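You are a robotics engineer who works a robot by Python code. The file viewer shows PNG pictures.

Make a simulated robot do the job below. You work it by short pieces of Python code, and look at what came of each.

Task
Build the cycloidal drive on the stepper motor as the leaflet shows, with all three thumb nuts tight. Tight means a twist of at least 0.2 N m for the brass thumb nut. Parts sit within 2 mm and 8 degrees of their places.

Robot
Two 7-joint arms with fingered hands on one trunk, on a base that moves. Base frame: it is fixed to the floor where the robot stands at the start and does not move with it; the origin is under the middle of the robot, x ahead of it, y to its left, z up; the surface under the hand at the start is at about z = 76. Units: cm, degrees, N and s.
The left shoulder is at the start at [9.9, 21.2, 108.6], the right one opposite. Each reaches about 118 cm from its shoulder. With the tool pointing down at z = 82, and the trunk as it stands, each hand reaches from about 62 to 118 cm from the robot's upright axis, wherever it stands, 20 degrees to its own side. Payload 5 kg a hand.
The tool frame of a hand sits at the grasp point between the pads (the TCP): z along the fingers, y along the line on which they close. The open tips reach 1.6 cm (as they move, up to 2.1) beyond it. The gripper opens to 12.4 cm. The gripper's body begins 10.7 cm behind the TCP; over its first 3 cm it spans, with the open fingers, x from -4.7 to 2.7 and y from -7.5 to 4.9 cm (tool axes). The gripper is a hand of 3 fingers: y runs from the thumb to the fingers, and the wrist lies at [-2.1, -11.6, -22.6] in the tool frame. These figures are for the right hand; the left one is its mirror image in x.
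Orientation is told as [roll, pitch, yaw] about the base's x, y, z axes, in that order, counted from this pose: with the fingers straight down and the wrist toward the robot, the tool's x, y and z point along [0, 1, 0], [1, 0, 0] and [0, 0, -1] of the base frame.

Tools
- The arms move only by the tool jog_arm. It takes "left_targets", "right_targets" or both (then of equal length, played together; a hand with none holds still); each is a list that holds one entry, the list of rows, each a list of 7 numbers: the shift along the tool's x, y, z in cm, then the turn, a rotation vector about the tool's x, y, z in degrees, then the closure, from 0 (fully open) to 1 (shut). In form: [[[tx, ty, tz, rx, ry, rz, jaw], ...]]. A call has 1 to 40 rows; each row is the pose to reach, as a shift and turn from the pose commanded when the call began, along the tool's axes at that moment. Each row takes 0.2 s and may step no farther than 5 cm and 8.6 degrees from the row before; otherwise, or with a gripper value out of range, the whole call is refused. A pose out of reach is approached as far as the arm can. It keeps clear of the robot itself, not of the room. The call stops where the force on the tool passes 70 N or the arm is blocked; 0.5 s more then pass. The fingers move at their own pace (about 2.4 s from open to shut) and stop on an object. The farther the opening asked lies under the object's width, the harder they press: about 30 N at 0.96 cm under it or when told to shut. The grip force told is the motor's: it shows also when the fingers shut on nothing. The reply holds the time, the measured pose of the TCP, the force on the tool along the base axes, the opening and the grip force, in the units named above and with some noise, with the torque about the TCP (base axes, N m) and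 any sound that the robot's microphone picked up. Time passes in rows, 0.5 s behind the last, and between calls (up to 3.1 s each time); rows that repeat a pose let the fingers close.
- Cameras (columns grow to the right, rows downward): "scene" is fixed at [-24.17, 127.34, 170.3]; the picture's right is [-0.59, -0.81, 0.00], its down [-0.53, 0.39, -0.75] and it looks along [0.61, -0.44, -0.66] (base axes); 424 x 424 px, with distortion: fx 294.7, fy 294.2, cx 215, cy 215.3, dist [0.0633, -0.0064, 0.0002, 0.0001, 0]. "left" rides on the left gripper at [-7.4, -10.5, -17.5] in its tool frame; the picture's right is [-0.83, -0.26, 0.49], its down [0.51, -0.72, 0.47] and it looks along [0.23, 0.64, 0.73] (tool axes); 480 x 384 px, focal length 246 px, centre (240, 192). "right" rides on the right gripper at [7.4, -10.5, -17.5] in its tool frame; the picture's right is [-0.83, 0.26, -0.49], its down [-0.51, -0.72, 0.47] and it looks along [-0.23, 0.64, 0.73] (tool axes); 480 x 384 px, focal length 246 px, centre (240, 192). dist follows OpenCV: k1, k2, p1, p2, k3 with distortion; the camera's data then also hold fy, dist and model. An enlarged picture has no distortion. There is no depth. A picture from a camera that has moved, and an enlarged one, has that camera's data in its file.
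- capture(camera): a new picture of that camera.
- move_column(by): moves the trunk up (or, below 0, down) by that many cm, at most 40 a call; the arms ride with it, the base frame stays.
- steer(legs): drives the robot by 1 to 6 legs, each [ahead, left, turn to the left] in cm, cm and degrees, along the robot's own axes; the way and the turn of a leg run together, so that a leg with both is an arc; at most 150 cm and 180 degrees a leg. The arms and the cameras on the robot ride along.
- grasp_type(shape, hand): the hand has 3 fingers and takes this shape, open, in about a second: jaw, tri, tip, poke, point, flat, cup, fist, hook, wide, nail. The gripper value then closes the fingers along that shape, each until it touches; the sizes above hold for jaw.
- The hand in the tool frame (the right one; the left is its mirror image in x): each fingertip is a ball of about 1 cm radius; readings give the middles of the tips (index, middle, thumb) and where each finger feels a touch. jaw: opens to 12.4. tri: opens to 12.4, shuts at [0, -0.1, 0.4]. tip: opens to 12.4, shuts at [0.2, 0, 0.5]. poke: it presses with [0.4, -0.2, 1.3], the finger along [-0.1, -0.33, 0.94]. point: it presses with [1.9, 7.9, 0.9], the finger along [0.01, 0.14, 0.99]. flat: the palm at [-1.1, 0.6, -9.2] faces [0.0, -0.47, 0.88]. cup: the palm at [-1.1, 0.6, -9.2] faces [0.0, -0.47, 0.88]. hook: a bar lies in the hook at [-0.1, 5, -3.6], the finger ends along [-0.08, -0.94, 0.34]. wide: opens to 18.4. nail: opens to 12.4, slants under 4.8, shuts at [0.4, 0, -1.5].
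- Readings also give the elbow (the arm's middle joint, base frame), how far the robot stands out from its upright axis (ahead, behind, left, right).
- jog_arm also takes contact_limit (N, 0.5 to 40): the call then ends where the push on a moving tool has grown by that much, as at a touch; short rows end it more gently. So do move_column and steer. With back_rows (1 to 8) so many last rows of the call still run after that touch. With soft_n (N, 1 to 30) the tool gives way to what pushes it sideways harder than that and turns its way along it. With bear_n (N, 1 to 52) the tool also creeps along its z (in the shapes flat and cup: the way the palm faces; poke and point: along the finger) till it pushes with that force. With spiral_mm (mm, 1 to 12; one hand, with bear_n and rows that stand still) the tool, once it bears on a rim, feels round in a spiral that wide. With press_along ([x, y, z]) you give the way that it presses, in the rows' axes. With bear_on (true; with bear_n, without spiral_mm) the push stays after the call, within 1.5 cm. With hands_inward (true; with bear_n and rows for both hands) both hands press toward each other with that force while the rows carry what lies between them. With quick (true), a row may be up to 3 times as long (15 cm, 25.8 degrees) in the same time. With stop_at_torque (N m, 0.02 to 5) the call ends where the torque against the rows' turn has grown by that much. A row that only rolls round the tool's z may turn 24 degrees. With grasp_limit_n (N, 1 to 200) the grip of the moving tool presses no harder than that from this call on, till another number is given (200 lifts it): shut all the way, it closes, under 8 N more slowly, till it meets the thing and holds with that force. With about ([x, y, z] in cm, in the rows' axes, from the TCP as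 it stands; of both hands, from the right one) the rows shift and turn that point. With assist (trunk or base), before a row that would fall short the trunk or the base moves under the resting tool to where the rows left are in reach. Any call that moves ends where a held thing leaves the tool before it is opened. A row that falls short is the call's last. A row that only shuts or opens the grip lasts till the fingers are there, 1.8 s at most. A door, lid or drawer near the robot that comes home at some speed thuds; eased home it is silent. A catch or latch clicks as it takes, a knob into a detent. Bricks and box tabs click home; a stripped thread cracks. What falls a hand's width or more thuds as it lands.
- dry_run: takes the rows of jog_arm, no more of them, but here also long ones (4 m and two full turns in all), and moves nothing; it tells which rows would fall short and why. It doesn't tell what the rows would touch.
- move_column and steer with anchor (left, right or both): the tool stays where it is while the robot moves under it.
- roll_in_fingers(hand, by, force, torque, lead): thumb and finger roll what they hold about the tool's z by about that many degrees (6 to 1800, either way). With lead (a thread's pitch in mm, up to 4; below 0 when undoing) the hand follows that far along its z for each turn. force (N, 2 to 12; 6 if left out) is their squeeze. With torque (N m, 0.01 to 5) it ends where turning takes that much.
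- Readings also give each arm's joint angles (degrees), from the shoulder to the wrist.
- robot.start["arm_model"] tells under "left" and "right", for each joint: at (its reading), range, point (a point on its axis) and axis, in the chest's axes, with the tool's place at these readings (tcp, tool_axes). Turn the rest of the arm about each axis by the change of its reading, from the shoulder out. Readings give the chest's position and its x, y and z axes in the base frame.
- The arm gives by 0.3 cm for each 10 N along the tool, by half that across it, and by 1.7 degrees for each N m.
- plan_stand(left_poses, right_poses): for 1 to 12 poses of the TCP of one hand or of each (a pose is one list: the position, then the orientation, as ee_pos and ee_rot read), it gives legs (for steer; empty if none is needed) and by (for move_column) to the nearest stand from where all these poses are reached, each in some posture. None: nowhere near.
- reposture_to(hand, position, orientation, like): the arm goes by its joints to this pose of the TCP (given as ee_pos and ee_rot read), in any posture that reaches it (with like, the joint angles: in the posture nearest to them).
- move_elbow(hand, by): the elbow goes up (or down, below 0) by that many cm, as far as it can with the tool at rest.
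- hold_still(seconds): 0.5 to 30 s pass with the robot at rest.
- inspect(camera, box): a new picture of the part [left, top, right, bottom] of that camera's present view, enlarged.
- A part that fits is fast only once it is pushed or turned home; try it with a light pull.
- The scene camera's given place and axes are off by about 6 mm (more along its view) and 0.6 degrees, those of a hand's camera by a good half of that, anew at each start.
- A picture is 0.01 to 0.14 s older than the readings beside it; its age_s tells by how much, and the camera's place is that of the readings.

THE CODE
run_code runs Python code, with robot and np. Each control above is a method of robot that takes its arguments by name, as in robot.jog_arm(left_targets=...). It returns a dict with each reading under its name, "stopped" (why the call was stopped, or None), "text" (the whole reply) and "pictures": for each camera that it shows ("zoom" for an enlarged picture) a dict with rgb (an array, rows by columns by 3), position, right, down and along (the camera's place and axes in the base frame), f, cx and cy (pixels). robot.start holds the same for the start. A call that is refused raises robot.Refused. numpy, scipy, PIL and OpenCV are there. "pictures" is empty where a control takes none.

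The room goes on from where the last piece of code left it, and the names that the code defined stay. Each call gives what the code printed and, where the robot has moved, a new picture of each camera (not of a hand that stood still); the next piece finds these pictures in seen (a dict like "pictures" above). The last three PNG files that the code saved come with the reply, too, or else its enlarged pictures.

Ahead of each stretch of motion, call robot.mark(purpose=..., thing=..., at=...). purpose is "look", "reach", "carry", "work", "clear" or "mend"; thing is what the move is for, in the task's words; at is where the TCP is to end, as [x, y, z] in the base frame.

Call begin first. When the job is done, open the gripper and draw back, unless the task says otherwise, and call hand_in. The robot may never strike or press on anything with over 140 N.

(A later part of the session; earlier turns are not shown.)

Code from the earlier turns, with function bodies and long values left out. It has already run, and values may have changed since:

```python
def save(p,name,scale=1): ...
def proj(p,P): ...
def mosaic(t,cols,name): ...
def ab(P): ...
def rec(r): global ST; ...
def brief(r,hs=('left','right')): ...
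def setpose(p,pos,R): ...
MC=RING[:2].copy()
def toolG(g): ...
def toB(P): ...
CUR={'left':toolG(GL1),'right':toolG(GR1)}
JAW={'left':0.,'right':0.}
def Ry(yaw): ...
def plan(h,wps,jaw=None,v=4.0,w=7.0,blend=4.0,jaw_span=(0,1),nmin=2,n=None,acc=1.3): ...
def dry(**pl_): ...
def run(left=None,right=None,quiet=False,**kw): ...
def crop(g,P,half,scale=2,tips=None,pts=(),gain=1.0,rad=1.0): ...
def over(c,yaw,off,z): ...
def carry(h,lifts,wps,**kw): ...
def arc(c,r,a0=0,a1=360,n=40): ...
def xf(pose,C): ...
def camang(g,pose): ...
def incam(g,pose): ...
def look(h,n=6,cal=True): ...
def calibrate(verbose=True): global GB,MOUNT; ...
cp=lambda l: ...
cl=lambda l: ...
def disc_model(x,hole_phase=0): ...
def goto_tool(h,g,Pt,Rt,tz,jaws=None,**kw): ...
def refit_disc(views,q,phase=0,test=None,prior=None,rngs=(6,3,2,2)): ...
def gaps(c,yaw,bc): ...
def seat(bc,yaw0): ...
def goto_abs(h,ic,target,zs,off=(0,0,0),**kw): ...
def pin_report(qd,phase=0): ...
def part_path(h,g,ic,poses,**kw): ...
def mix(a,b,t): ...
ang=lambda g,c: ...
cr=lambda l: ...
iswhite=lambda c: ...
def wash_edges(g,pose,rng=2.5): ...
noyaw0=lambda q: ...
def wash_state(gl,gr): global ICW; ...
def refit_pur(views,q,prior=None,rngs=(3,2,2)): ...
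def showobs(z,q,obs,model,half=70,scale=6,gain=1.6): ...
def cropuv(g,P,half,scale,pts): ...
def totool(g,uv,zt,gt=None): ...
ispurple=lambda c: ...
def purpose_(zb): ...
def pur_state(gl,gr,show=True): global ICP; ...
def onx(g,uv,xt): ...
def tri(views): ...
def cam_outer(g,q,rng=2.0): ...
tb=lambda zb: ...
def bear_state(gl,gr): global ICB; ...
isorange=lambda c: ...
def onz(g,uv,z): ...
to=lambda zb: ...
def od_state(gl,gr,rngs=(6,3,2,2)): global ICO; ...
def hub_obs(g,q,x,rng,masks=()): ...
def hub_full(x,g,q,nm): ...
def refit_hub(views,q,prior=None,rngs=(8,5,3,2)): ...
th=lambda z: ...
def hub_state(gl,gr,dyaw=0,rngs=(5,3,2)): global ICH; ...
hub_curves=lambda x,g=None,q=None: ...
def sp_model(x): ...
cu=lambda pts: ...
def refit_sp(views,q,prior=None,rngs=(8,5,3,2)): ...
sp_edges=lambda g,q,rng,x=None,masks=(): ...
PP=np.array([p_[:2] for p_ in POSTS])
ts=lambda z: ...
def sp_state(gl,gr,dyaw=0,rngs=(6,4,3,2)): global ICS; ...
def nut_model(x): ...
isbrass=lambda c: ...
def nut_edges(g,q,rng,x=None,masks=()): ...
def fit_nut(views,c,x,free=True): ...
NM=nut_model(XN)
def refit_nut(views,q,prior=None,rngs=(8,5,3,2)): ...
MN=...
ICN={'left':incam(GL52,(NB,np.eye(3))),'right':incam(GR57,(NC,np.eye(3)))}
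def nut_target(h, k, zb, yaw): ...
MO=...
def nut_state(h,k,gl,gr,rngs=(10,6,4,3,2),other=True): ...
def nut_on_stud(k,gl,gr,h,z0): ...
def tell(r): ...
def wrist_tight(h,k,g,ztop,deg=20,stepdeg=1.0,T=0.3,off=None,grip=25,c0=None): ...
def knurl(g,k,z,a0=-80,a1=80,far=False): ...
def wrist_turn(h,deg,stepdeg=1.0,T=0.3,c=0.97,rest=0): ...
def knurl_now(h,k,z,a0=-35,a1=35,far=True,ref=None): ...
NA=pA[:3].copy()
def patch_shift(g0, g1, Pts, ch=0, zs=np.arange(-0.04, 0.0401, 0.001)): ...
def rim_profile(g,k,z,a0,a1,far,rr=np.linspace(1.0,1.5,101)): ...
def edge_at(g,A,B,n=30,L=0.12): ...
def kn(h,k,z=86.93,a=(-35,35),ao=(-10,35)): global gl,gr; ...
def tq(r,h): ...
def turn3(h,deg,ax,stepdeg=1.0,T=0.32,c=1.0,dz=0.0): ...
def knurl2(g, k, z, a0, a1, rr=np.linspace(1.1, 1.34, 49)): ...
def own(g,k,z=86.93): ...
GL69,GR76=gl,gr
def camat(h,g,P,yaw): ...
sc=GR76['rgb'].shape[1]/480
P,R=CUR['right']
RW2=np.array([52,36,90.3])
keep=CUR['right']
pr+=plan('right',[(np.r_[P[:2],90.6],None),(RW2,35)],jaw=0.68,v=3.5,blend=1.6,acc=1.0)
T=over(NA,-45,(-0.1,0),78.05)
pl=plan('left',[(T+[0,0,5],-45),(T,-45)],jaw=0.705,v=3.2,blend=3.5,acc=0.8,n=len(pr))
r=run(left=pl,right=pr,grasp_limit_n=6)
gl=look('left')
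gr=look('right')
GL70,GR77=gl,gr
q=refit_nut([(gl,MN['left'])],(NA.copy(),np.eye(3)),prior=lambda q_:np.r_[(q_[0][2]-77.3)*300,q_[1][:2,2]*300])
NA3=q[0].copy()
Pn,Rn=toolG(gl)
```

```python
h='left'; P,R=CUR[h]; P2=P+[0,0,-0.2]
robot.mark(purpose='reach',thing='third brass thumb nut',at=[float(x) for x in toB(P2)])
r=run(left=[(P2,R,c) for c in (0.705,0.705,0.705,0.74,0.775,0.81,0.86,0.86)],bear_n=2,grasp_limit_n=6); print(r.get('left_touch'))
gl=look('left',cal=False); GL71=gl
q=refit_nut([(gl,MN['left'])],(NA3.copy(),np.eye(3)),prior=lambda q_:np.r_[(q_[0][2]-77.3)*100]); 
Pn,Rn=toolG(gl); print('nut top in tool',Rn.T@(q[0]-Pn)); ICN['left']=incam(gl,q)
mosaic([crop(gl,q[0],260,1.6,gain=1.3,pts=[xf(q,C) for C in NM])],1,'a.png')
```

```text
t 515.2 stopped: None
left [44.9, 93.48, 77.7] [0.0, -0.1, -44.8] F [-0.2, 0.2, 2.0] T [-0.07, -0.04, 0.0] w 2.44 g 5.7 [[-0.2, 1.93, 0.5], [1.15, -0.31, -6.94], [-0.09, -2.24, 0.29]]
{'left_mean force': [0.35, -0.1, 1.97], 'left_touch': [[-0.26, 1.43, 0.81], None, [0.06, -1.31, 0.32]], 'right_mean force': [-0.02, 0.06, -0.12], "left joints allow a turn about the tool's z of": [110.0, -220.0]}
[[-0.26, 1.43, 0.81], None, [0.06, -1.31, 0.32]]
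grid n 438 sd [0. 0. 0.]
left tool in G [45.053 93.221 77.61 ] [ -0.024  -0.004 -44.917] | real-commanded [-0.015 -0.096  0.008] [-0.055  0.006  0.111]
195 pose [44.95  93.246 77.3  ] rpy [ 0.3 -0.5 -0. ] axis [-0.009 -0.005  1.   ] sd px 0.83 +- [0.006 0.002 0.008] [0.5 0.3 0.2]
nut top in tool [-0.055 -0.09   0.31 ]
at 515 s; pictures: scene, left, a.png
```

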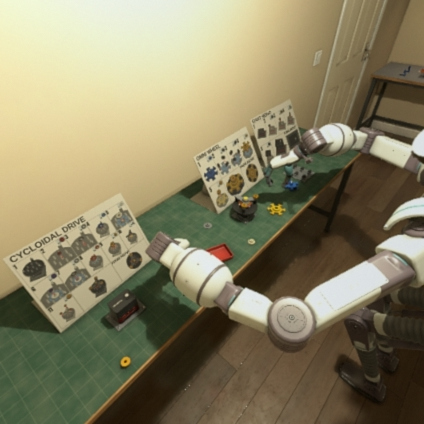

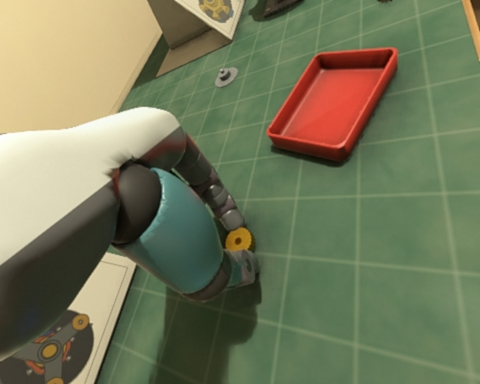

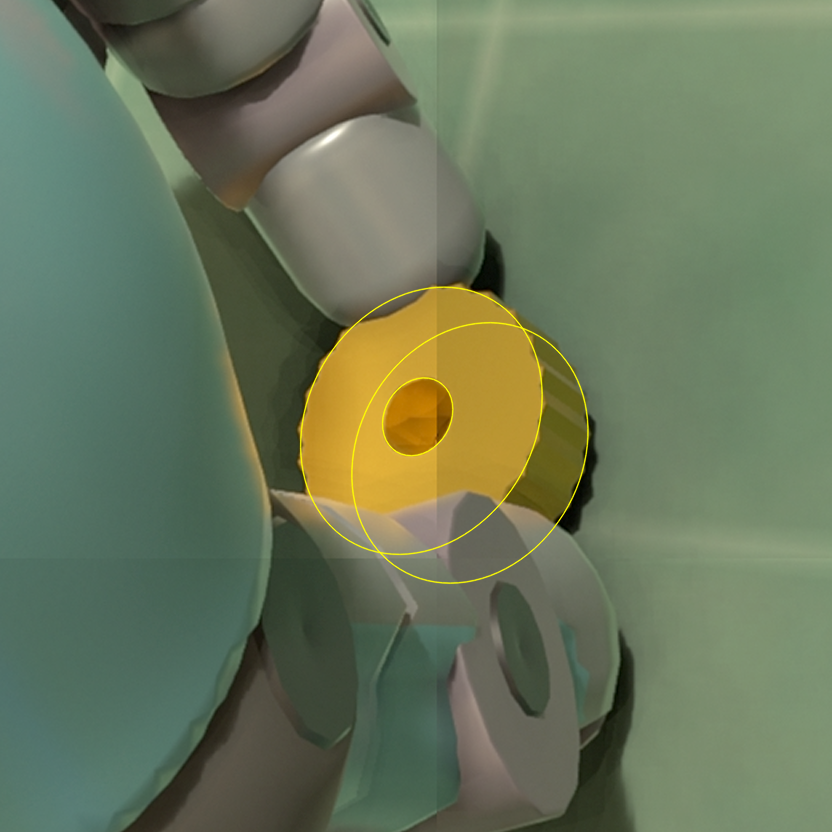

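```python
h='left'
T,RT=nut_target(h,0,86.95,-75)
ps=carry(h,[0.15,0.4,0.8,1.4],[(CUR[h][0]+[0.5,-1.5,8.5],-47),(T+[-2.2,7,1.8],-71),(T+[0,0,1.5],-75),(T,-75)],v=3.6,blend=[4,4,1.2],acc=0.7)
print(len(ps),ab(np.r_[PP[0],87])); dry(left=ps)
robot.mark(purpose='carry',thing='third brass thumb nut',at=[float(x) for x in toB(T)])
r=run(left=ps); print(r.get('left_touch'))
gl=look('left'); gr=look('right',cal=False); GL72,GR78=gl,gr
q=nut_state('left',0,gl,gr,other=False)
```

```text
23 [70.754 38.343 87.   ]
dry {'left': 23} ['every row is in reach', 'left fingertips at the last pose, as now bent (base frame): [[60.7, 51.5, 88.1], [61.5, 54.0, 95.6], [59.8, 55.5, 88.3]]']
t 520.1 stopped: None
left [60.34, 53.52, 88.65] [0.1, 0.0, -74.8] F [-0.5, -0.2, -0.8] T [-0.01, 0.0, 0.01] w 2.39 g 6.0 [[-0.2, 1.93, 0.5], [1.16, -0.39, -7.04], [-0.24, -2.2, 0.28]]
{'left_touch': [[-0.31, 1.1, 0.45], None, [-0.1, -1.31, 0.39]], "left joints allow a turn about the tool's z of": [120.0, -230.0]}
[[-0.31, 1.1, 0.45], None, [-0.1, -1.31, 0.39]]
grid n 608 sd [0.001 0.    0.001]
left tool in G [60.44  53.121 88.505] [  0.047   0.025 -74.997] | real-commanded [-0.03   0.043 -0.079] [ 0.064 -0.088  0.021]
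grid n 684 sd [0. 0. 0.]
right tool in G [51.867 35.851 90.346] [-0.122  0.059 35.222] | real-commanded [-0.07  -0.123  0.112] [-0.2   -0.043  0.235]
200 pose [60.328 53.154 88.058] rpy [ -0.1   0.2 -30.1] axis [ 0.004 -0.     1.   ] sd px 1.04 +- [0.025 0.022 0.047] [0.6 0.4 0.3]
lower end [60.322 53.154 86.758] err [-0.087 -0.017] tilt 0.3 in tool [-0.1   -0.061  0.447] [ 0.005  0.001 -1.   ]
at 520 s; pictures: scene, left, a.png
```

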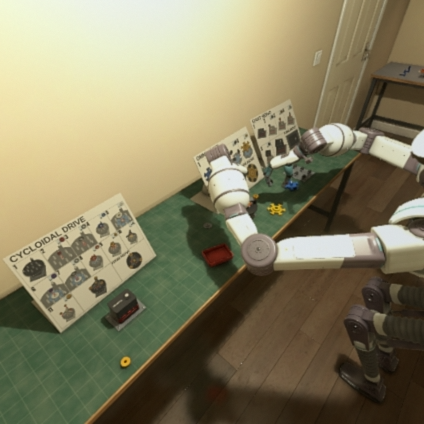

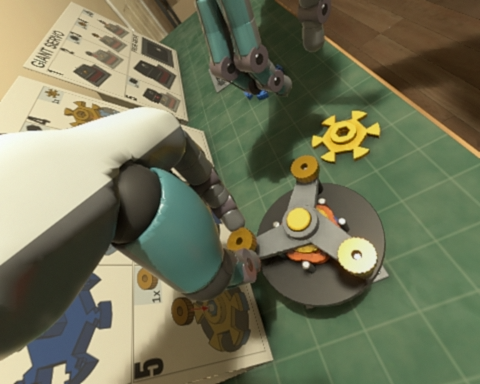

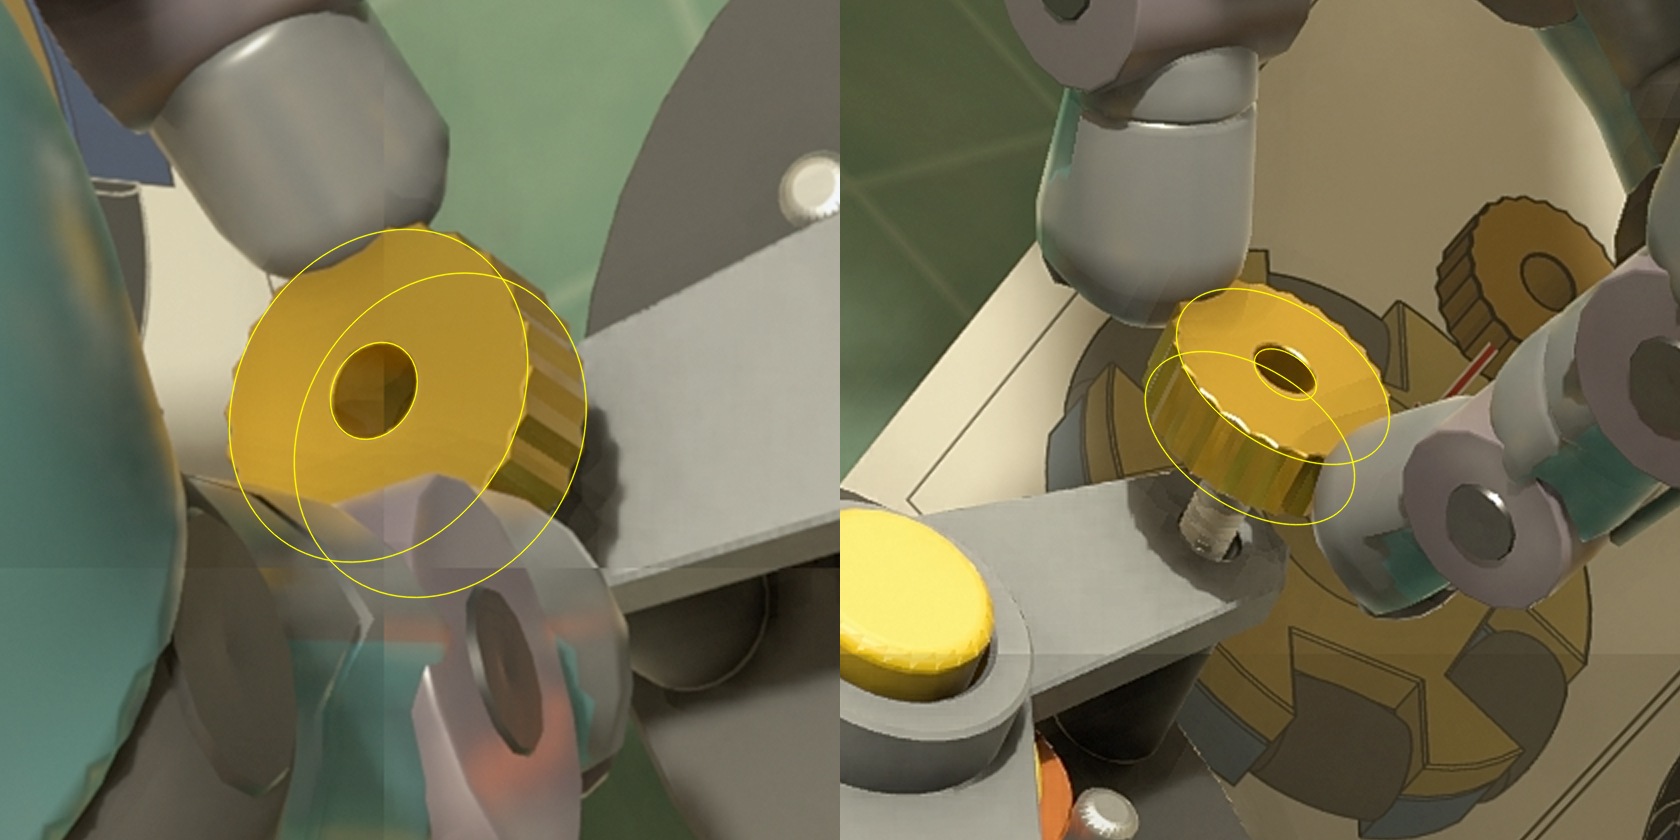

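```python
print(MO['left'])
u,v=proj(gr,q[0]-[0,0,0.7])[0]; o=np.array([int(u-210),int(v-210)])
def mk(pts): return (np.array(pts,float)-[840,0])/2+o
ms=[mk([(1030,200),(1262,200),(1250,285),(1215,300),(1185,322),(1165,345),(1040,330)]), mk([(1300,480),(1335,430),(1385,400),(1480,380),(1480,640),(1305,560)]), mk([(1185,478),(1255,505),(1240,570),(1170,550)])]
MO['left']=(ms,proj(gr,q[0])[0])
q=nut_state('left',0,gl,gr,rngs=(6,4,3,2))
# where is the stud itself?
st=[arc(np.r_[PP[0],86.4],0.2),arc(np.r_[PP[0],85.68],0.25)]
mosaic([crop(GR77,np.r_[PP[0],86.1],60,7,pts=st),crop(gr,np.r_[PP[0],87],120,3.5,pts=st+[xf(q,C) for C in NM])],2,'b.png')
```

```text
([array([[532., 453.],
       [667., 493.],
       [682., 538.],
       [680., 568.],
       [667., 593.],
       [647., 618.],
       [532., 618.]]), array([[827. , 575.5],
       [809.5, 603. ],
       [812. , 638. ],
       [832. , 673. ],
       [952. , 703. ],
       [952. , 503. ]])], array([748.522, 580.834]))
401 pose [60.299 53.18  88.12 ] rpy [ -0.2   0.2 -30.1] axis [0.005 0.001 1.   ] sd px 0.72 +- [0.002 0.001 0.002] [0.2 0.1 0.2]
lower end [60.293 53.179 86.82 ] err [-0.116  0.007] tilt 0.3 in tool [-0.121 -0.094  0.385] [ 0.006 -0.    -1.   ]
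at 520 s; pictures: a.png, b.png
```

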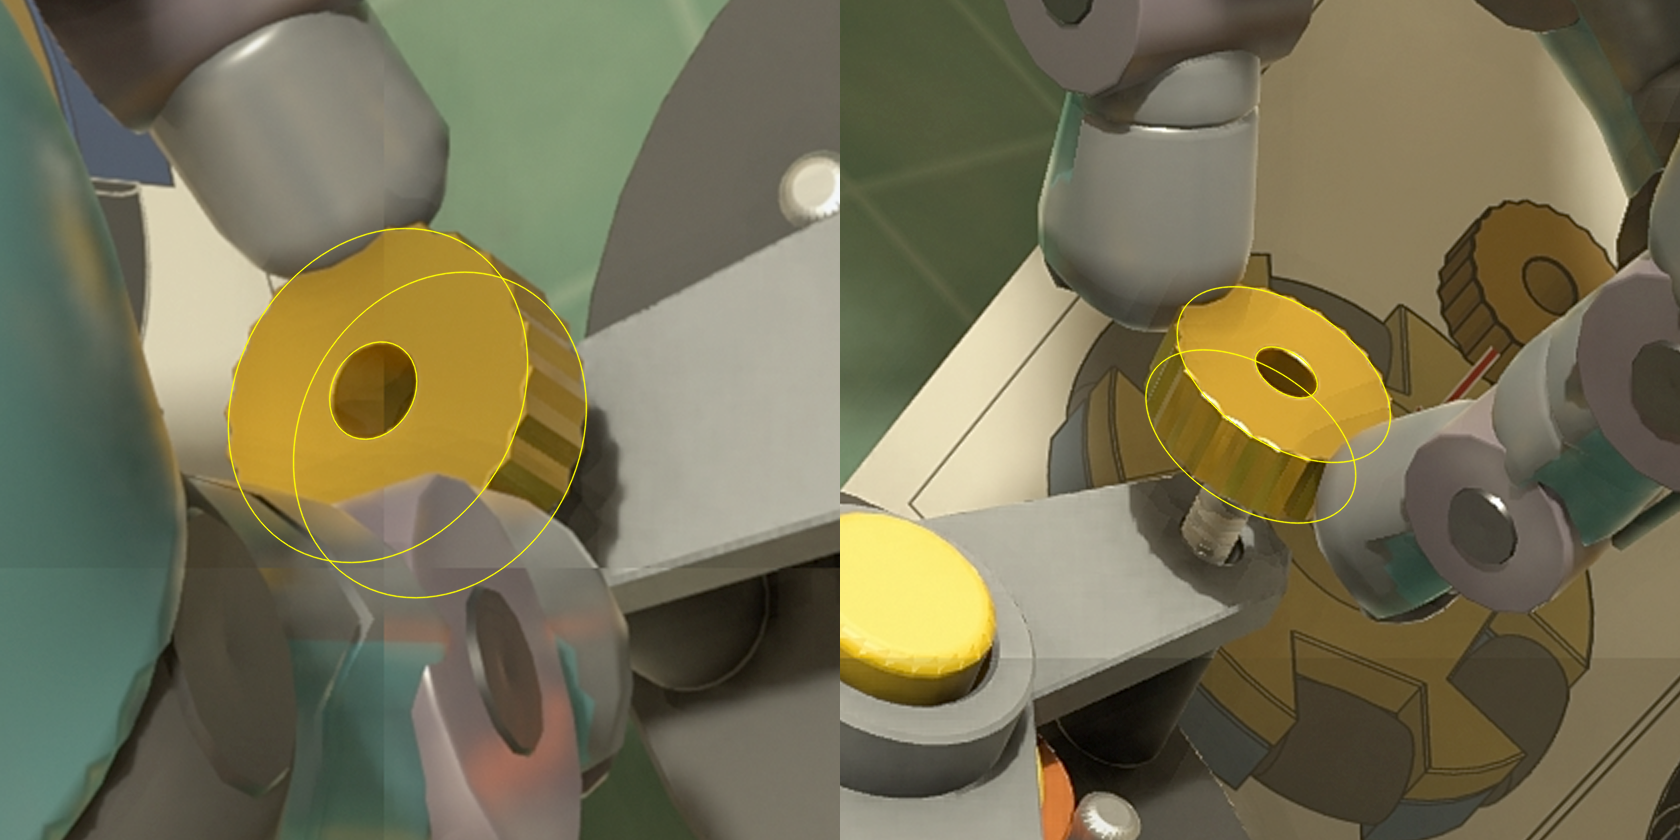

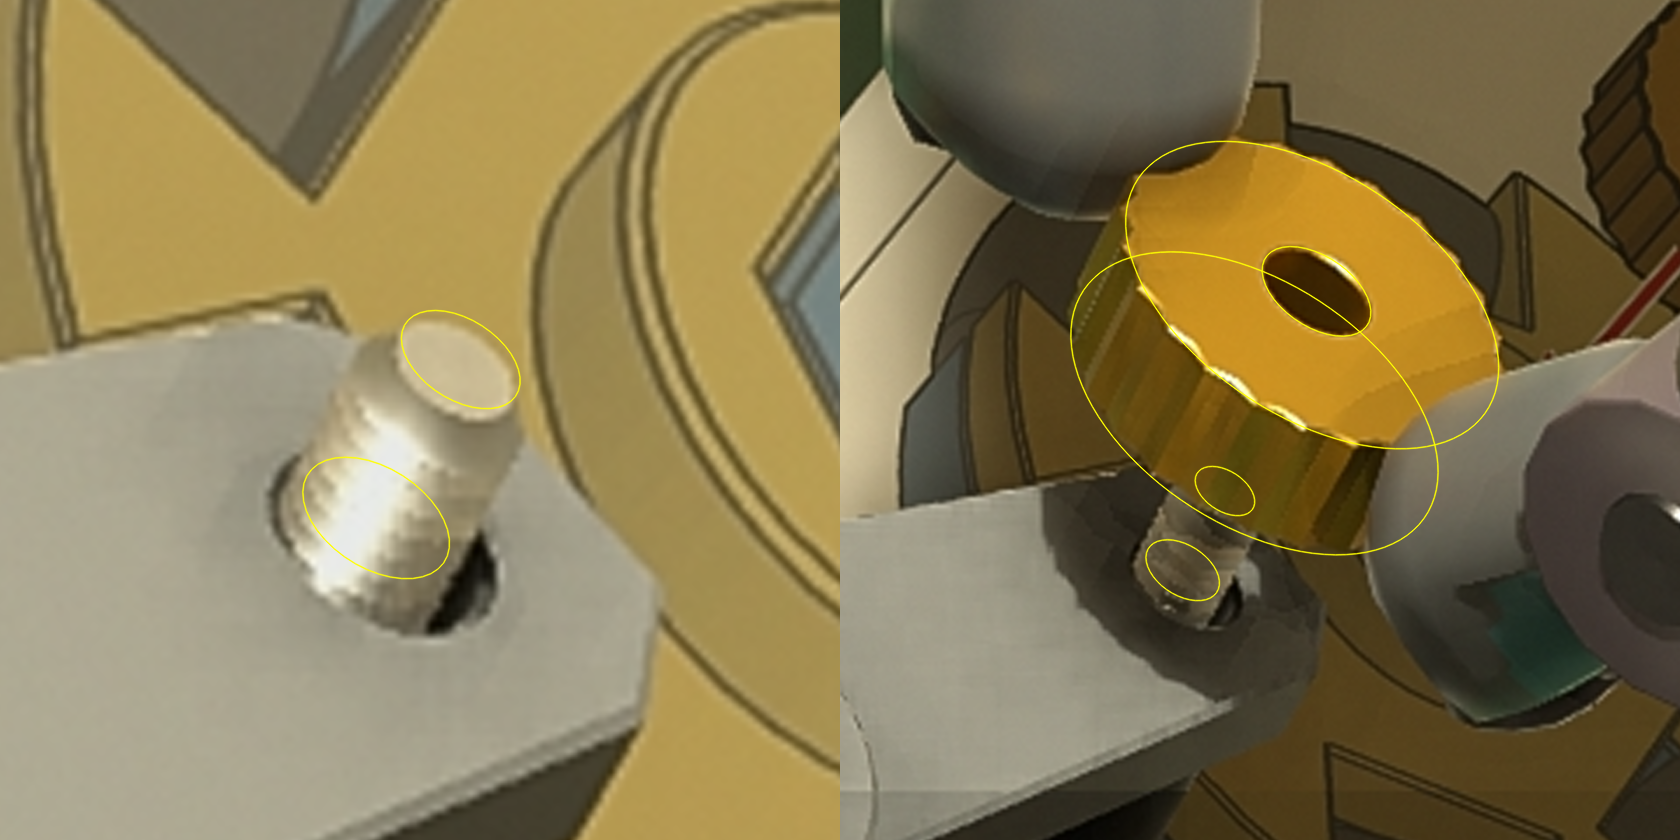

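```python
h='left'; P,R=CUR[h]; d=np.array([0.116,-0.007,0])
ps=[(P+d*0.7+[0,0,-0.05],R,JAW[h])]+[(P+d+[0,0,-z],R,JAW[h]) for z in (0.12,0.22,0.32,0.42,0.52,0.62,0.72,0.82,0.9,0.98)]
robot.mark(purpose='carry',thing='third brass thumb nut',at=[float(x) for x in toB(P+d+[0,0,-0.8])])
r=run(left=ps,contact_limit=2); print(r.get('left_touch'))
gl=look('left',cal=False); gr=look('right',cal=False); GL73,GR79=gl,gr
q=nut_state('left',0,gl,gr)
```

```text
t 522.8 stopped: stopped in row 11 (left hand): the force on the tool changed by as much as was asked; the commanded pose now lies on the row's line, as far along as the tool got
left [60.44, 53.43, 87.78] [0.1, 0.0, -74.8] F [-1.6, -0.3, -1.6] T [0.03, 0.02, -0.02] w 2.37 g 6.3 [[-0.2, 1.93, 0.5], [1.16, -0.39, -7.04], [-0.01, -2.17, 0.3]]
{'left_touch': [[-0.16, 1.15, 0.53], None, [-0.15, -1.33, 0.42]], "left joints allow a turn about the tool's z of": [120.0, -230.0], 'stopped in row 11 (left hand)': "the force on the tool changed by as much as was asked; the commanded pose now lies on the row's line, as far along as the tool got"}
[[-0.16, 1.15, 0.53], None, [-0.15, -1.33, 0.42]]
grid n 576 sd [0.001 0.    0.001]
left tool in G [60.54  53.098 87.722] [  0.082  -0.005 -74.999] | real-commanded [-0.028  0.022 -0.003] [ 0.063 -0.184 -0.019]
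grid n 685 sd [0. 0. 0.]
right tool in G [51.863 35.834 90.351] [-0.119  0.051 35.215] | real-commanded [0.035 0.012 0.037] [ 0.009  0.007 -0.022]
403 pose [60.414 53.177 87.32 ] rpy [  0.5  -0.1 -30. ] axis [-0.007 -0.007  1.   ] sd px 0.78 +- [0.002 0.002 0.002] [0.2 0.2 0.2]
lower end [60.423 53.186 86.02 ] err [0.014 0.014] tilt 0.5 in tool [-0.102 -0.109  0.402] [-0.007  0.005 -1.   ]
at 523 s; pictures: scene, left, a.png
```

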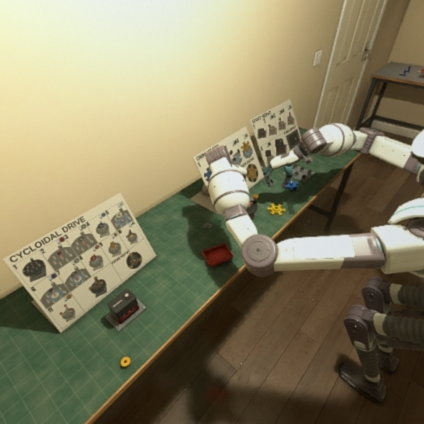

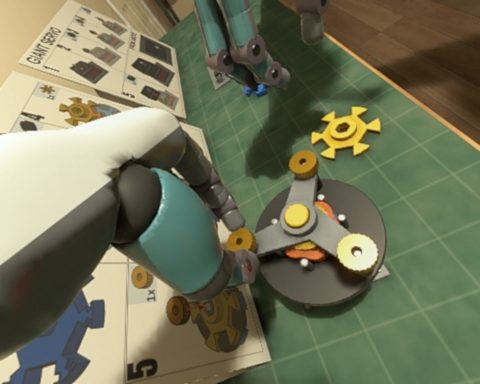

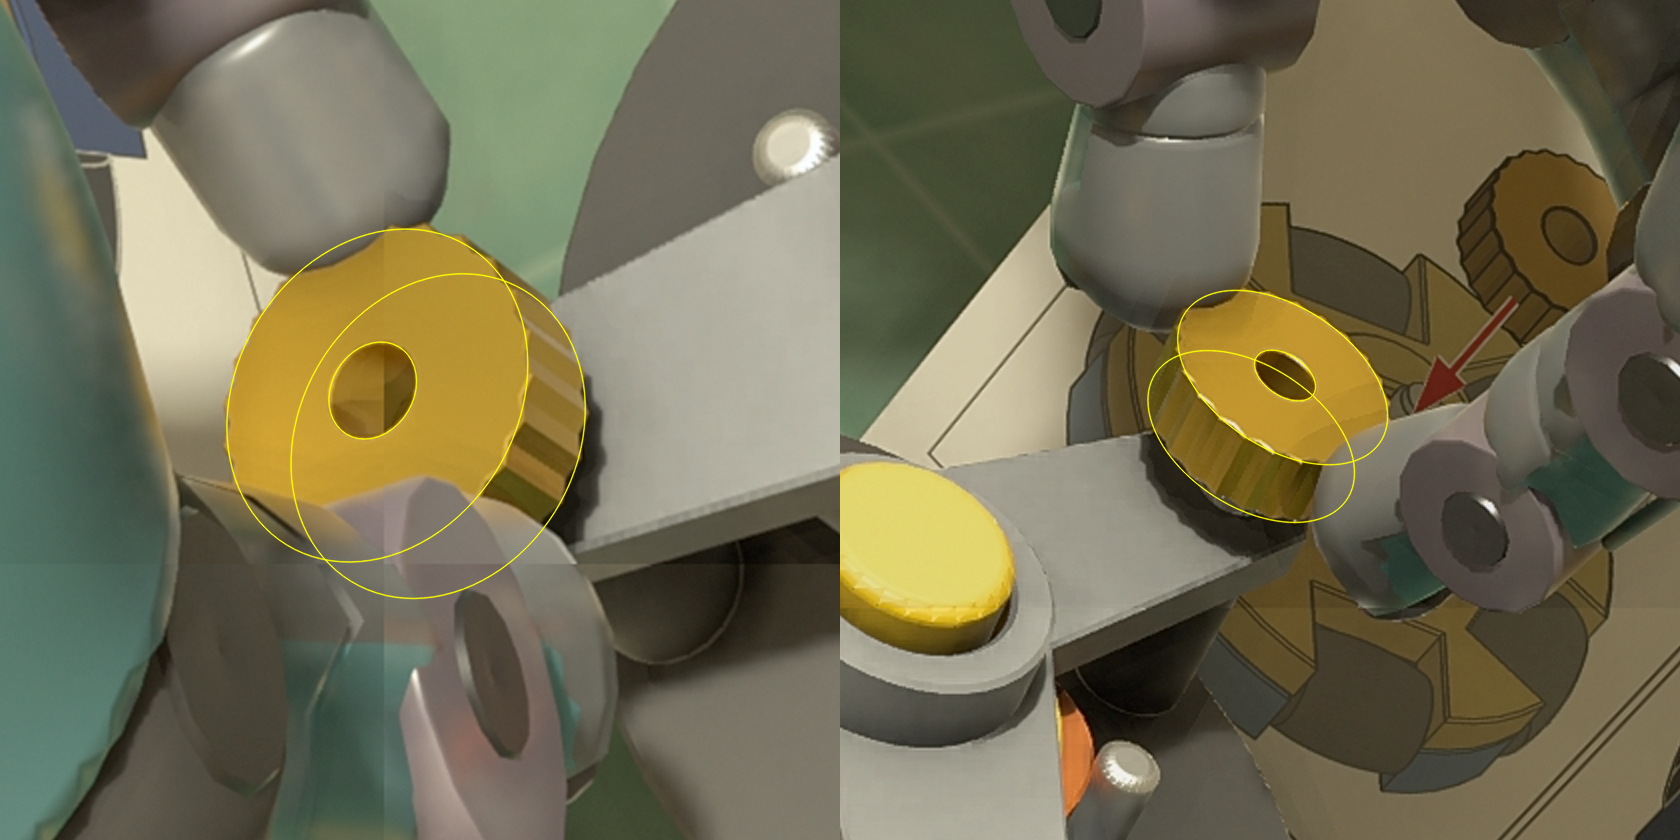

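```python
h='left'; P,R=CUR[h]; d=R@np.array([0.0,-0.08,0.39])+np.array([-0.028,0.022,0])*0
robot.mark(purpose='work',thing='third brass thumb nut',at=[float(x) for x in toB(np.r_[PP[0],86.94])])
r=run(left=[(P,R,0.765),(P+d*0.2,R,0.765),(P+d*0.7,R,0.765),(P+d,R,0.765)])
gl=look('left',cal=False); gr=look('right',cal=False)
q=nut_on_stud(0,gl,gr,'left',87.33)
ok=abs(q[0][2]-87.33)<0.04 and np.linalg.norm(q[0][:2]-PP[0])<0.08
Pn,Rn=toolG(gl); t=Rn.T@(q[0]-Pn); ok=ok and abs(t[0]+0.1)<0.12 and abs(t[1]+0.03)<0.15 and abs(t[2])<0.15; print('ok',ok)
if ok:
    r=rec(robot.roll_in_fingers(hand='left',by=940,force=8,lead=1.6)); tell(r); brief(r,('left',))
    gl=look('left',cal=False); gr=look('right',cal=False); GL74,GR80=gl,gr
    q=nut_on_stud(0,gl,gr,'left',86.95)
mosaic([crop(g_,q[0]-[0,0,0.7],210,2,gain=1.3,pts=[xf(q,C) for C in NM]) for g_ in (gl,gr)],2,'a.png')
```

```text
t 524.8 stopped: None
left [60.42, 53.48, 87.48] [0.1, 0.0, -74.8] F [-0.1, -0.7, 0.5] T [0.03, -0.01, 0.0] w 3.0 g 0.1 [[-0.23, 2.57, 0.46], [1.33, -0.39, -5.66], [0.04, -2.41, 0.31]]
{"left joints allow a turn about the tool's z of": [120.0, -230.0]}
grid n 571 sd [0.001 0.    0.001]
left tool in G [60.49  53.149 87.333] [  0.078   0.005 -74.997] | real-commanded [-0.022 -0.063  0.008] [ 0.076 -0.11  -0.014]
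grid n 682 sd [0. 0. 0.]
right tool in G [51.877 35.828 90.343] [-0.111  0.056 35.216] | real-commanded [0.053 0.007 0.014] [-0.007  0.025 -0.038]
394 pose [60.415 53.177 87.321] rpy [ 0.5 -0.4 -0. ] axis [-0.006 -0.009  1.   ] sd px 0.79 +- [0.002 0.002 0.003] [0.2 0.2 0.2]
nut top in tool [-0.065 -0.046  0.012]
ok True
{'stopped': None, 'time': 578.6, 'left_mean force': [-0.02, -0.33, 0.21], 'right_mean force': [0.13, -0.23, -0.03], 'fingers rolled': 938.0, 'strokes': 26}
t 578.6 stopped: None
left [60.35, 53.51, 86.86] [0.1, 0.0, -74.8] F [-0.2, -0.4, -0.2] T [0.02, 0.01, 0.01] w 3.09 g 0.1 [[-0.26, 2.44, 0.46], [1.19, -0.43, -6.13], [0.06, -2.7, 0.35]]
grid n 557 sd [0.001 0.    0.001]
left tool in G [60.495 53.16  86.924] [  0.085  -0.011 -75.   ] | real-commanded [-0.05   0.017  0.022] [ 0.009 -0.17  -0.011]
grid n 678 sd [0. 0. 0.]
right tool in G [51.869 35.831 90.346] [-0.118  0.053 35.213] | real-commanded [0.041 0.008 0.026] [ 0.023  0.036 -0.022]
394 pose [60.413 53.176 86.927] rpy [ 0.4 -0.4  0. ] axis [-0.008 -0.007  1.   ] sd px 0.69 +- [0.002 0.001 0.002] [0.2 0.1 0.2]
nut top in tool [-0.076 -0.037 -0.003]
at 579 s; pictures: scene, left, a.png
```

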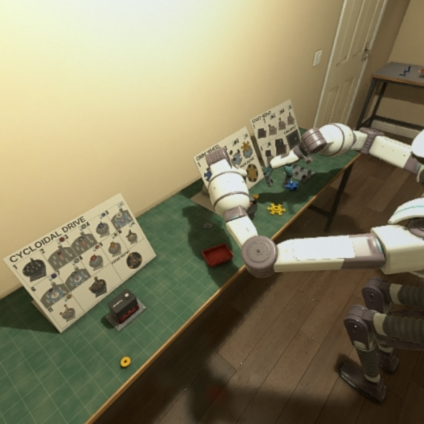

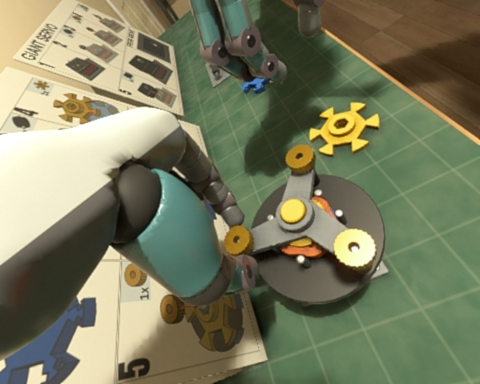

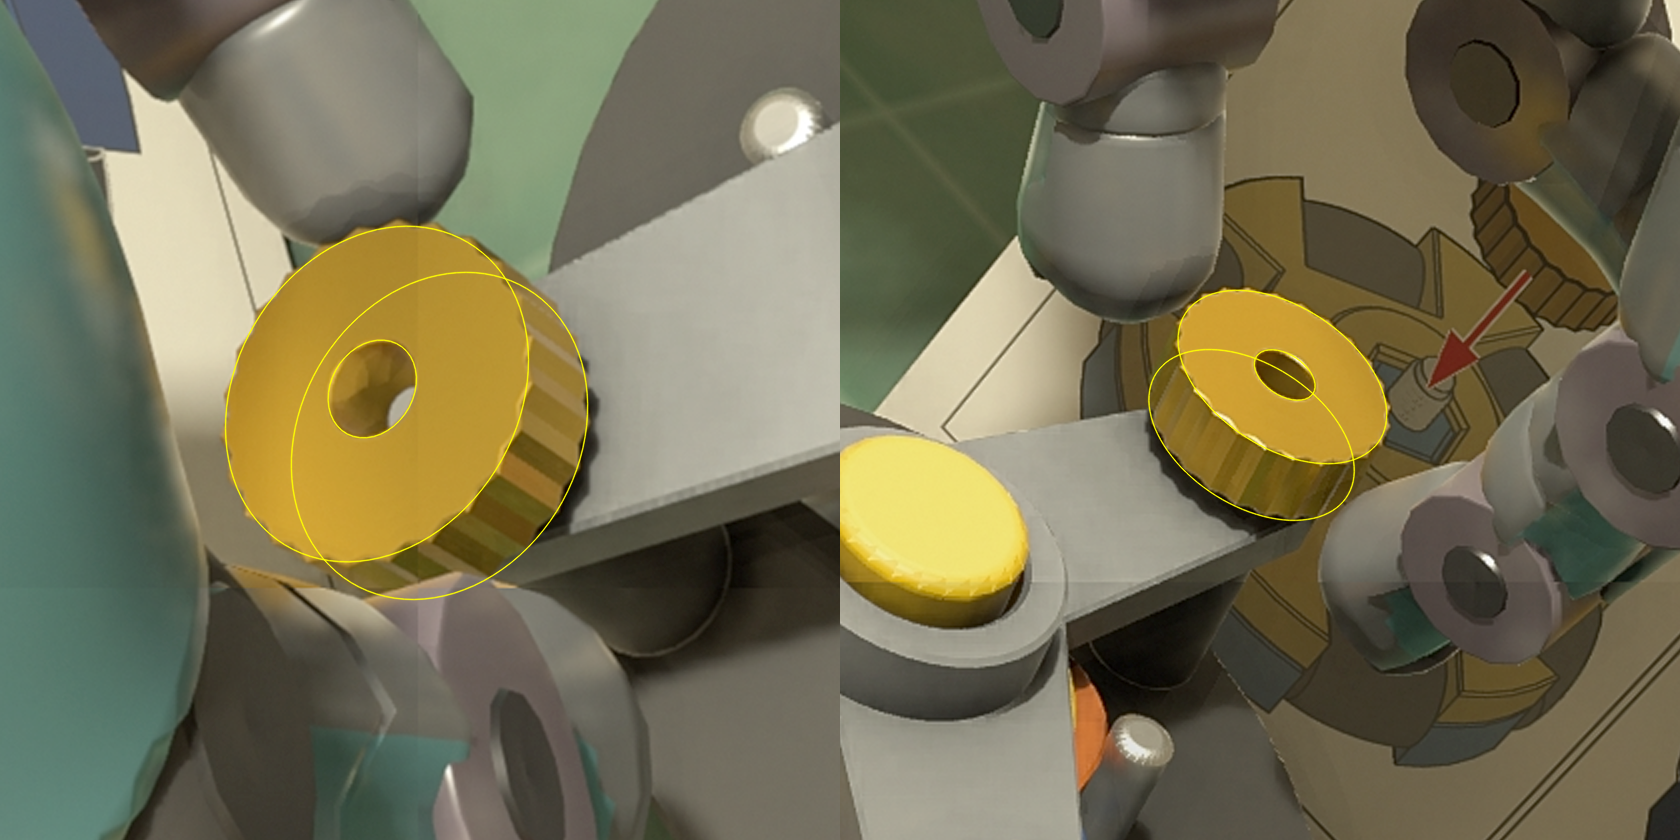

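```python
h='left'; P,R=CUR[h]; JAW[h]=0.755
up=over(PP[0],-55,(0,0),89.0)
ps=plan(h,[(P+[0,0,1.0],-69),(up,-55)],jaw=0.55,v=1.0,w=6,blend=0.6,acc=0.5)
dry(left=ps)
robot.mark(purpose='work',thing='third brass thumb nut',at=[float(x) for x in toB(np.r_[PP[0],87.1])])
r=run(left=ps,grasp_limit_n=60)
r=rec(robot.grasp_type(shape='tri',hand='left')); JAW[h]=0.0; brief(r,('left',))
tgt=over(PP[0],-36,(0.06,0.2),87.12)
ps=plan(h,[(tgt+[0,0,1.4],-38),(tgt,-36)],jaw=0.66,v=0.8,w=4,blend=0.8,jaw_span=(0,0.75),acc=0.4,n=9)
dry(left=ps)
r=run(left=ps+[ps[-1]],contact_limit=4); print(r.get('left_touch'))
kn('left',0); Pn,Rn=toolG(gl); print('nut top in tool',Rn.T@(np.r_[PP[0],86.93]-Pn)); GL75,GR81=gl,gr
```

```text
dry {'left': 6} ['every row is in reach', 'left fingertips at the last pose, as now bent (base frame): [[61.5, 51.3, 88.5], [61.1, 54.5, 95.1], [58.9, 55.7, 88.7]]']
t 580.3 stopped: None
left [60.38, 53.52, 88.96] [0.0, 0.1, -54.9] F [-0.1, -0.7, 0.3] T [-0.02, -0.01, 0.01] w 5.27 g 0.0 [[0.02, 3.67, 0.52], [1.33, -0.42, -5.69], [-0.05, -3.79, 0.39]]
{"left joints allow a turn about the tool's z of": [140.0, -210.0]}
t 581.2 stopped: None
left [60.38, 53.52, 88.96] [0.0, 0.0, -55.0] F [0.4, 0.6, -0.6] T [0.0, 0.04, 0.01] w 11.98 g 0.1 [[-1.07, 6.8, 0.45], [1.22, 6.65, 0.53], [-0.03, -7.24, 0.17]]
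dry {'left': 9} ['every row is in reach', 'left fingertips at the last pose, as now bent (base frame): [[65.0, 48.7, 86.6], [66.2, 50.7, 86.6], [54.3, 57.8, 86.9]]']
t 583.6 stopped: None
left [60.16, 53.6, 87.11] [-0.1, -0.2, -36.0] F [1.3, -0.1, -0.6] T [-0.02, -0.01, -0.01] w 4.19 g 0.0 [[-1.31, 3.09, 0.5], [1.17, 3.05, 0.46], [0.05, -3.2, 0.55]]
{"left joints allow a turn about the tool's z of": [160.0, -190.0]}
None
knurl own [2.95 2.37] other [2.87 2.5 ] yaw [ -0.209  -0.064 -36.146]
nut top in tool [0.031 0.214 0.215]
at 584 s; pictures: scene, left, a.png
```

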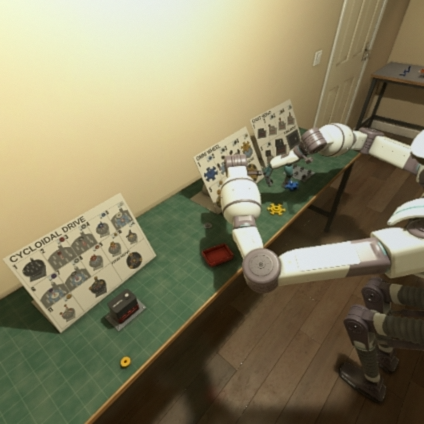

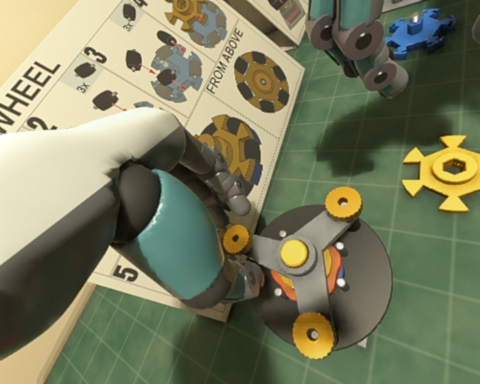

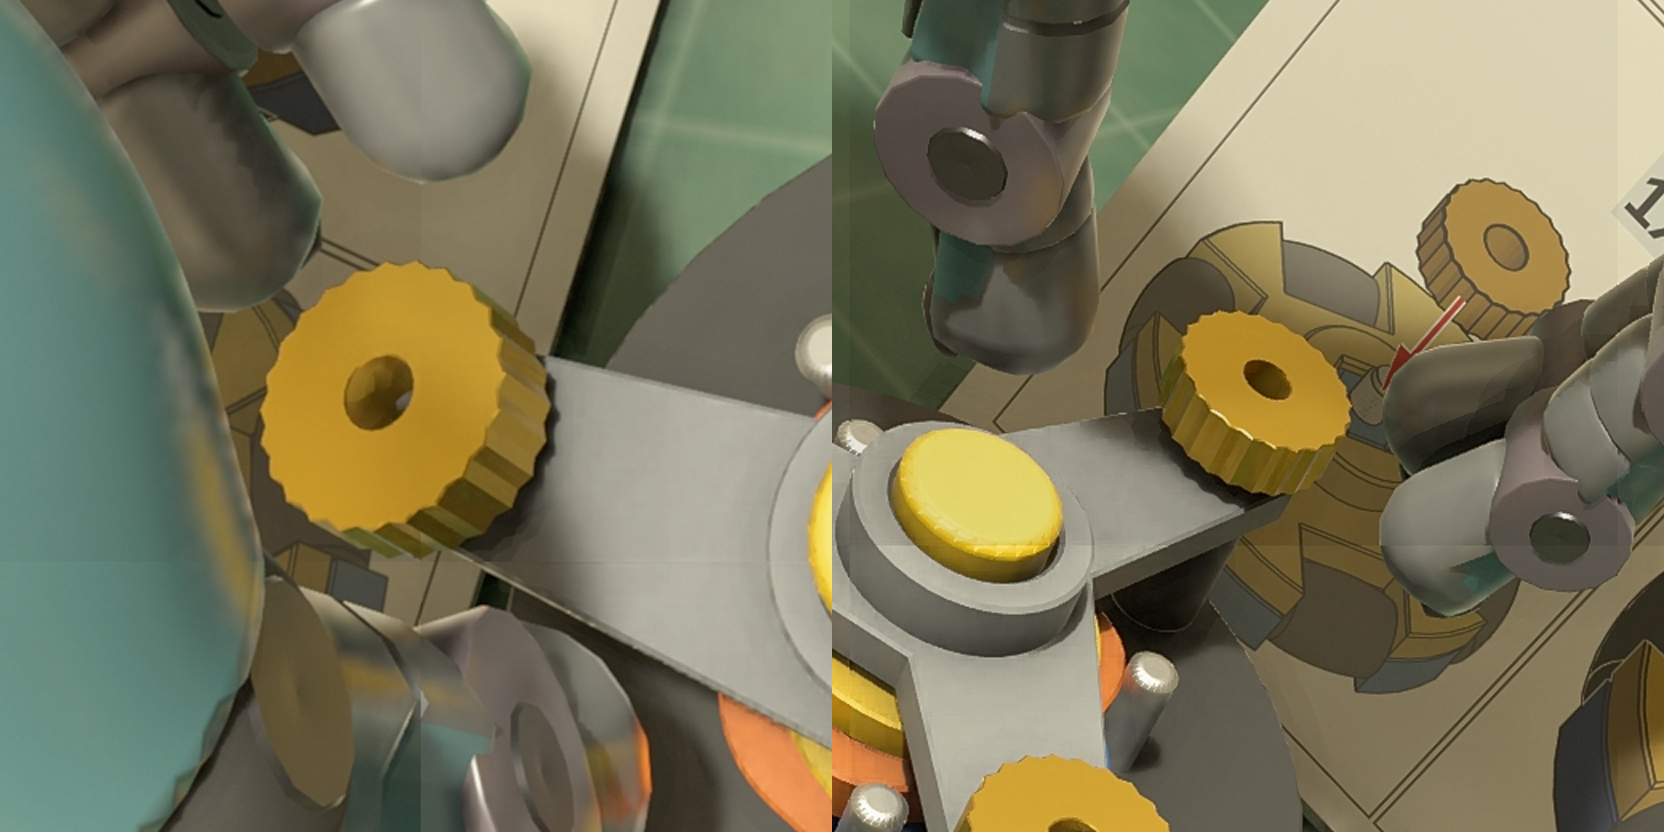

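```python
h='left'; P,R=CUR[h]; d=R@np.array([0.03,0.0,0.03])
r=run(left=[(P+d,R,c) for c in (0.70,0.75,0.8,0.85,1.0,1.0)],grasp_limit_n=60); tq(r,'left')
r=turn3('left',22,(0.0,0.22),stepdeg=2.0,T=0.3,dz=0.04); tq(r,'left')
def own_l(g,k,z=86.92):
    a=camang(g,(np.r_[PP[k],z],np.eye(3)))
    return [knurl2(g,k,z,a+a0,a+a0+30) for a0 in (-15,0,30,60)]
kn('left',0); print(own_l(GL75,0),own_l(gl,0)); Pn,Rn=toolG(gl); print('nut top in tool',Rn.T@(np.r_[PP[0],86.92]-Pn)); GL76,GR82=gl,gr
```

```text
t 586.5 stopped: None
left [60.2, 53.6, 87.09] [-0.1, -0.2, -36.0] F [-1.4, 2.3, -0.3] T [0.01, -0.01, 0.07] w 1.72 g 29.7 [[-1.31, 1.72, 0.44], [1.18, 1.69, 0.4], [-0.02, -1.75, 0.26]]
{'left_mean force': [-0.59, 0.67, 0.08], 'left_touch': [[-0.77, 1.16, 0.4], [0.66, 1.24, 0.35], [0.01, -0.9, 0.35]], 'right_mean force': [0.1, -0.21, -0.07], "left joints allow a turn about the tool's z of": [160.0, -190.0]}
586.5 None [-0.1, -0.2, -36.0] T [0.01, -0.01, 0.07] F [-1.4, 2.3, -0.3] 29.7 [[-0.77, 1.16, 0.4], [0.66, 1.24, 0.35], [0.01, -0.9, 0.35]] [[-1.31, 1.72, 0.44], [1.18, 1.69, 0.4], [-0.02, -1.75, 0.26]]
589.1 None [-0.1, -0.3, -57.5] T [0.01, 0.0, 0.1] F [-1.0, 3.5, 0.2] 30.1 [[-0.81, 1.21, 0.39], [0.78, 1.22, 0.41], [-0.02, -1.02, 0.25]] [[-1.25, 1.74, 0.45], [1.22, 1.6, 0.32], [-0.1, -1.72, 0.32]]
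knurl own [13.43  0.73] other [0.11 2.15] yaw [  0.002  -0.218 -57.633]
[(np.float64(2.2), np.float64(1.78)), (np.float64(1.88), np.float64(2.02)), (np.float64(2.82), np.float64(3.05)), (np.float64(3.75), np.float64(2.33))] [(np.float64(13.83), np.float64(1.38)), (np.float64(14.29), np.float64(1.85)), (np.float64(13.68), np.float64(2.9)), (np.float64(13.62), np.float64(1.43))]
nut top in tool [-0.019  0.239  0.166]
at 589 s; pictures: scene, left, a.png
```

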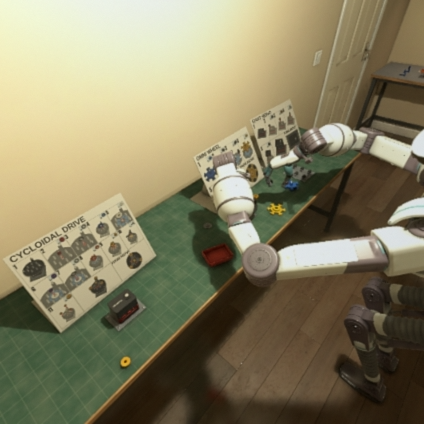

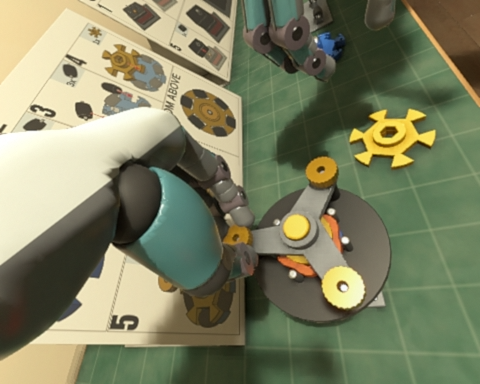

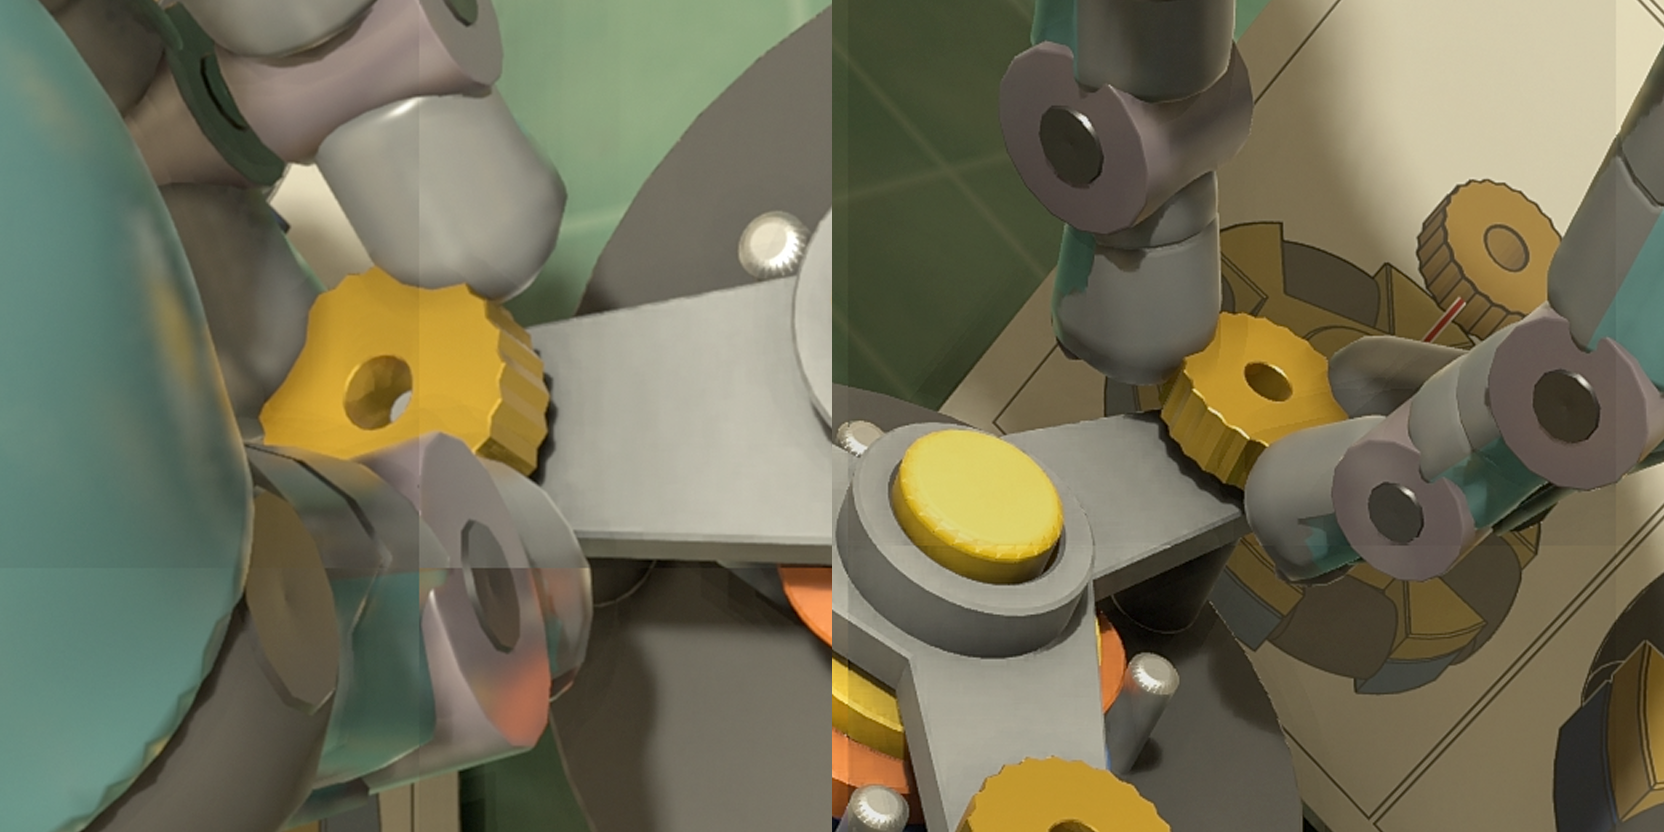

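```python
r=turn3('left',20,(0.0,0.22),stepdeg=2.0,T=0.2,dz=0.02); tq(r,'left')
kn('left',0); print(own_l(gl,0)); Pn,Rn=toolG(gl); print('nut top in tool',Rn.T@(np.r_[PP[0],86.92]-Pn)); GL77,GR83=gl,gr
```

```text
591.4 None [-0.1, 0.1, -77.5] T [0.0, -0.05, 0.14] F [1.5, 1.7, -0.7] 30.0 [[-0.77, 1.18, 0.43], [0.78, 1.19, 0.42], [0.0, -1.03, 0.27]] [[-1.25, 1.74, 0.45], [1.24, 1.67, 0.46], [-0.1, -1.72, 0.32]]
knurl own [6.66 3.09] other [10.75  1.79] yaw [ -0.107  -0.035 -77.582]
[(np.float64(11.81), np.float64(1.4)), (np.float64(10.74), np.float64(1.06)), (np.float64(10.14), np.float64(2.41)), (np.float64(8.97), np.float64(0.94))]
nut top in tool [-0.016  0.249  0.182]
at 591 s; pictures: scene, left, a.png
```

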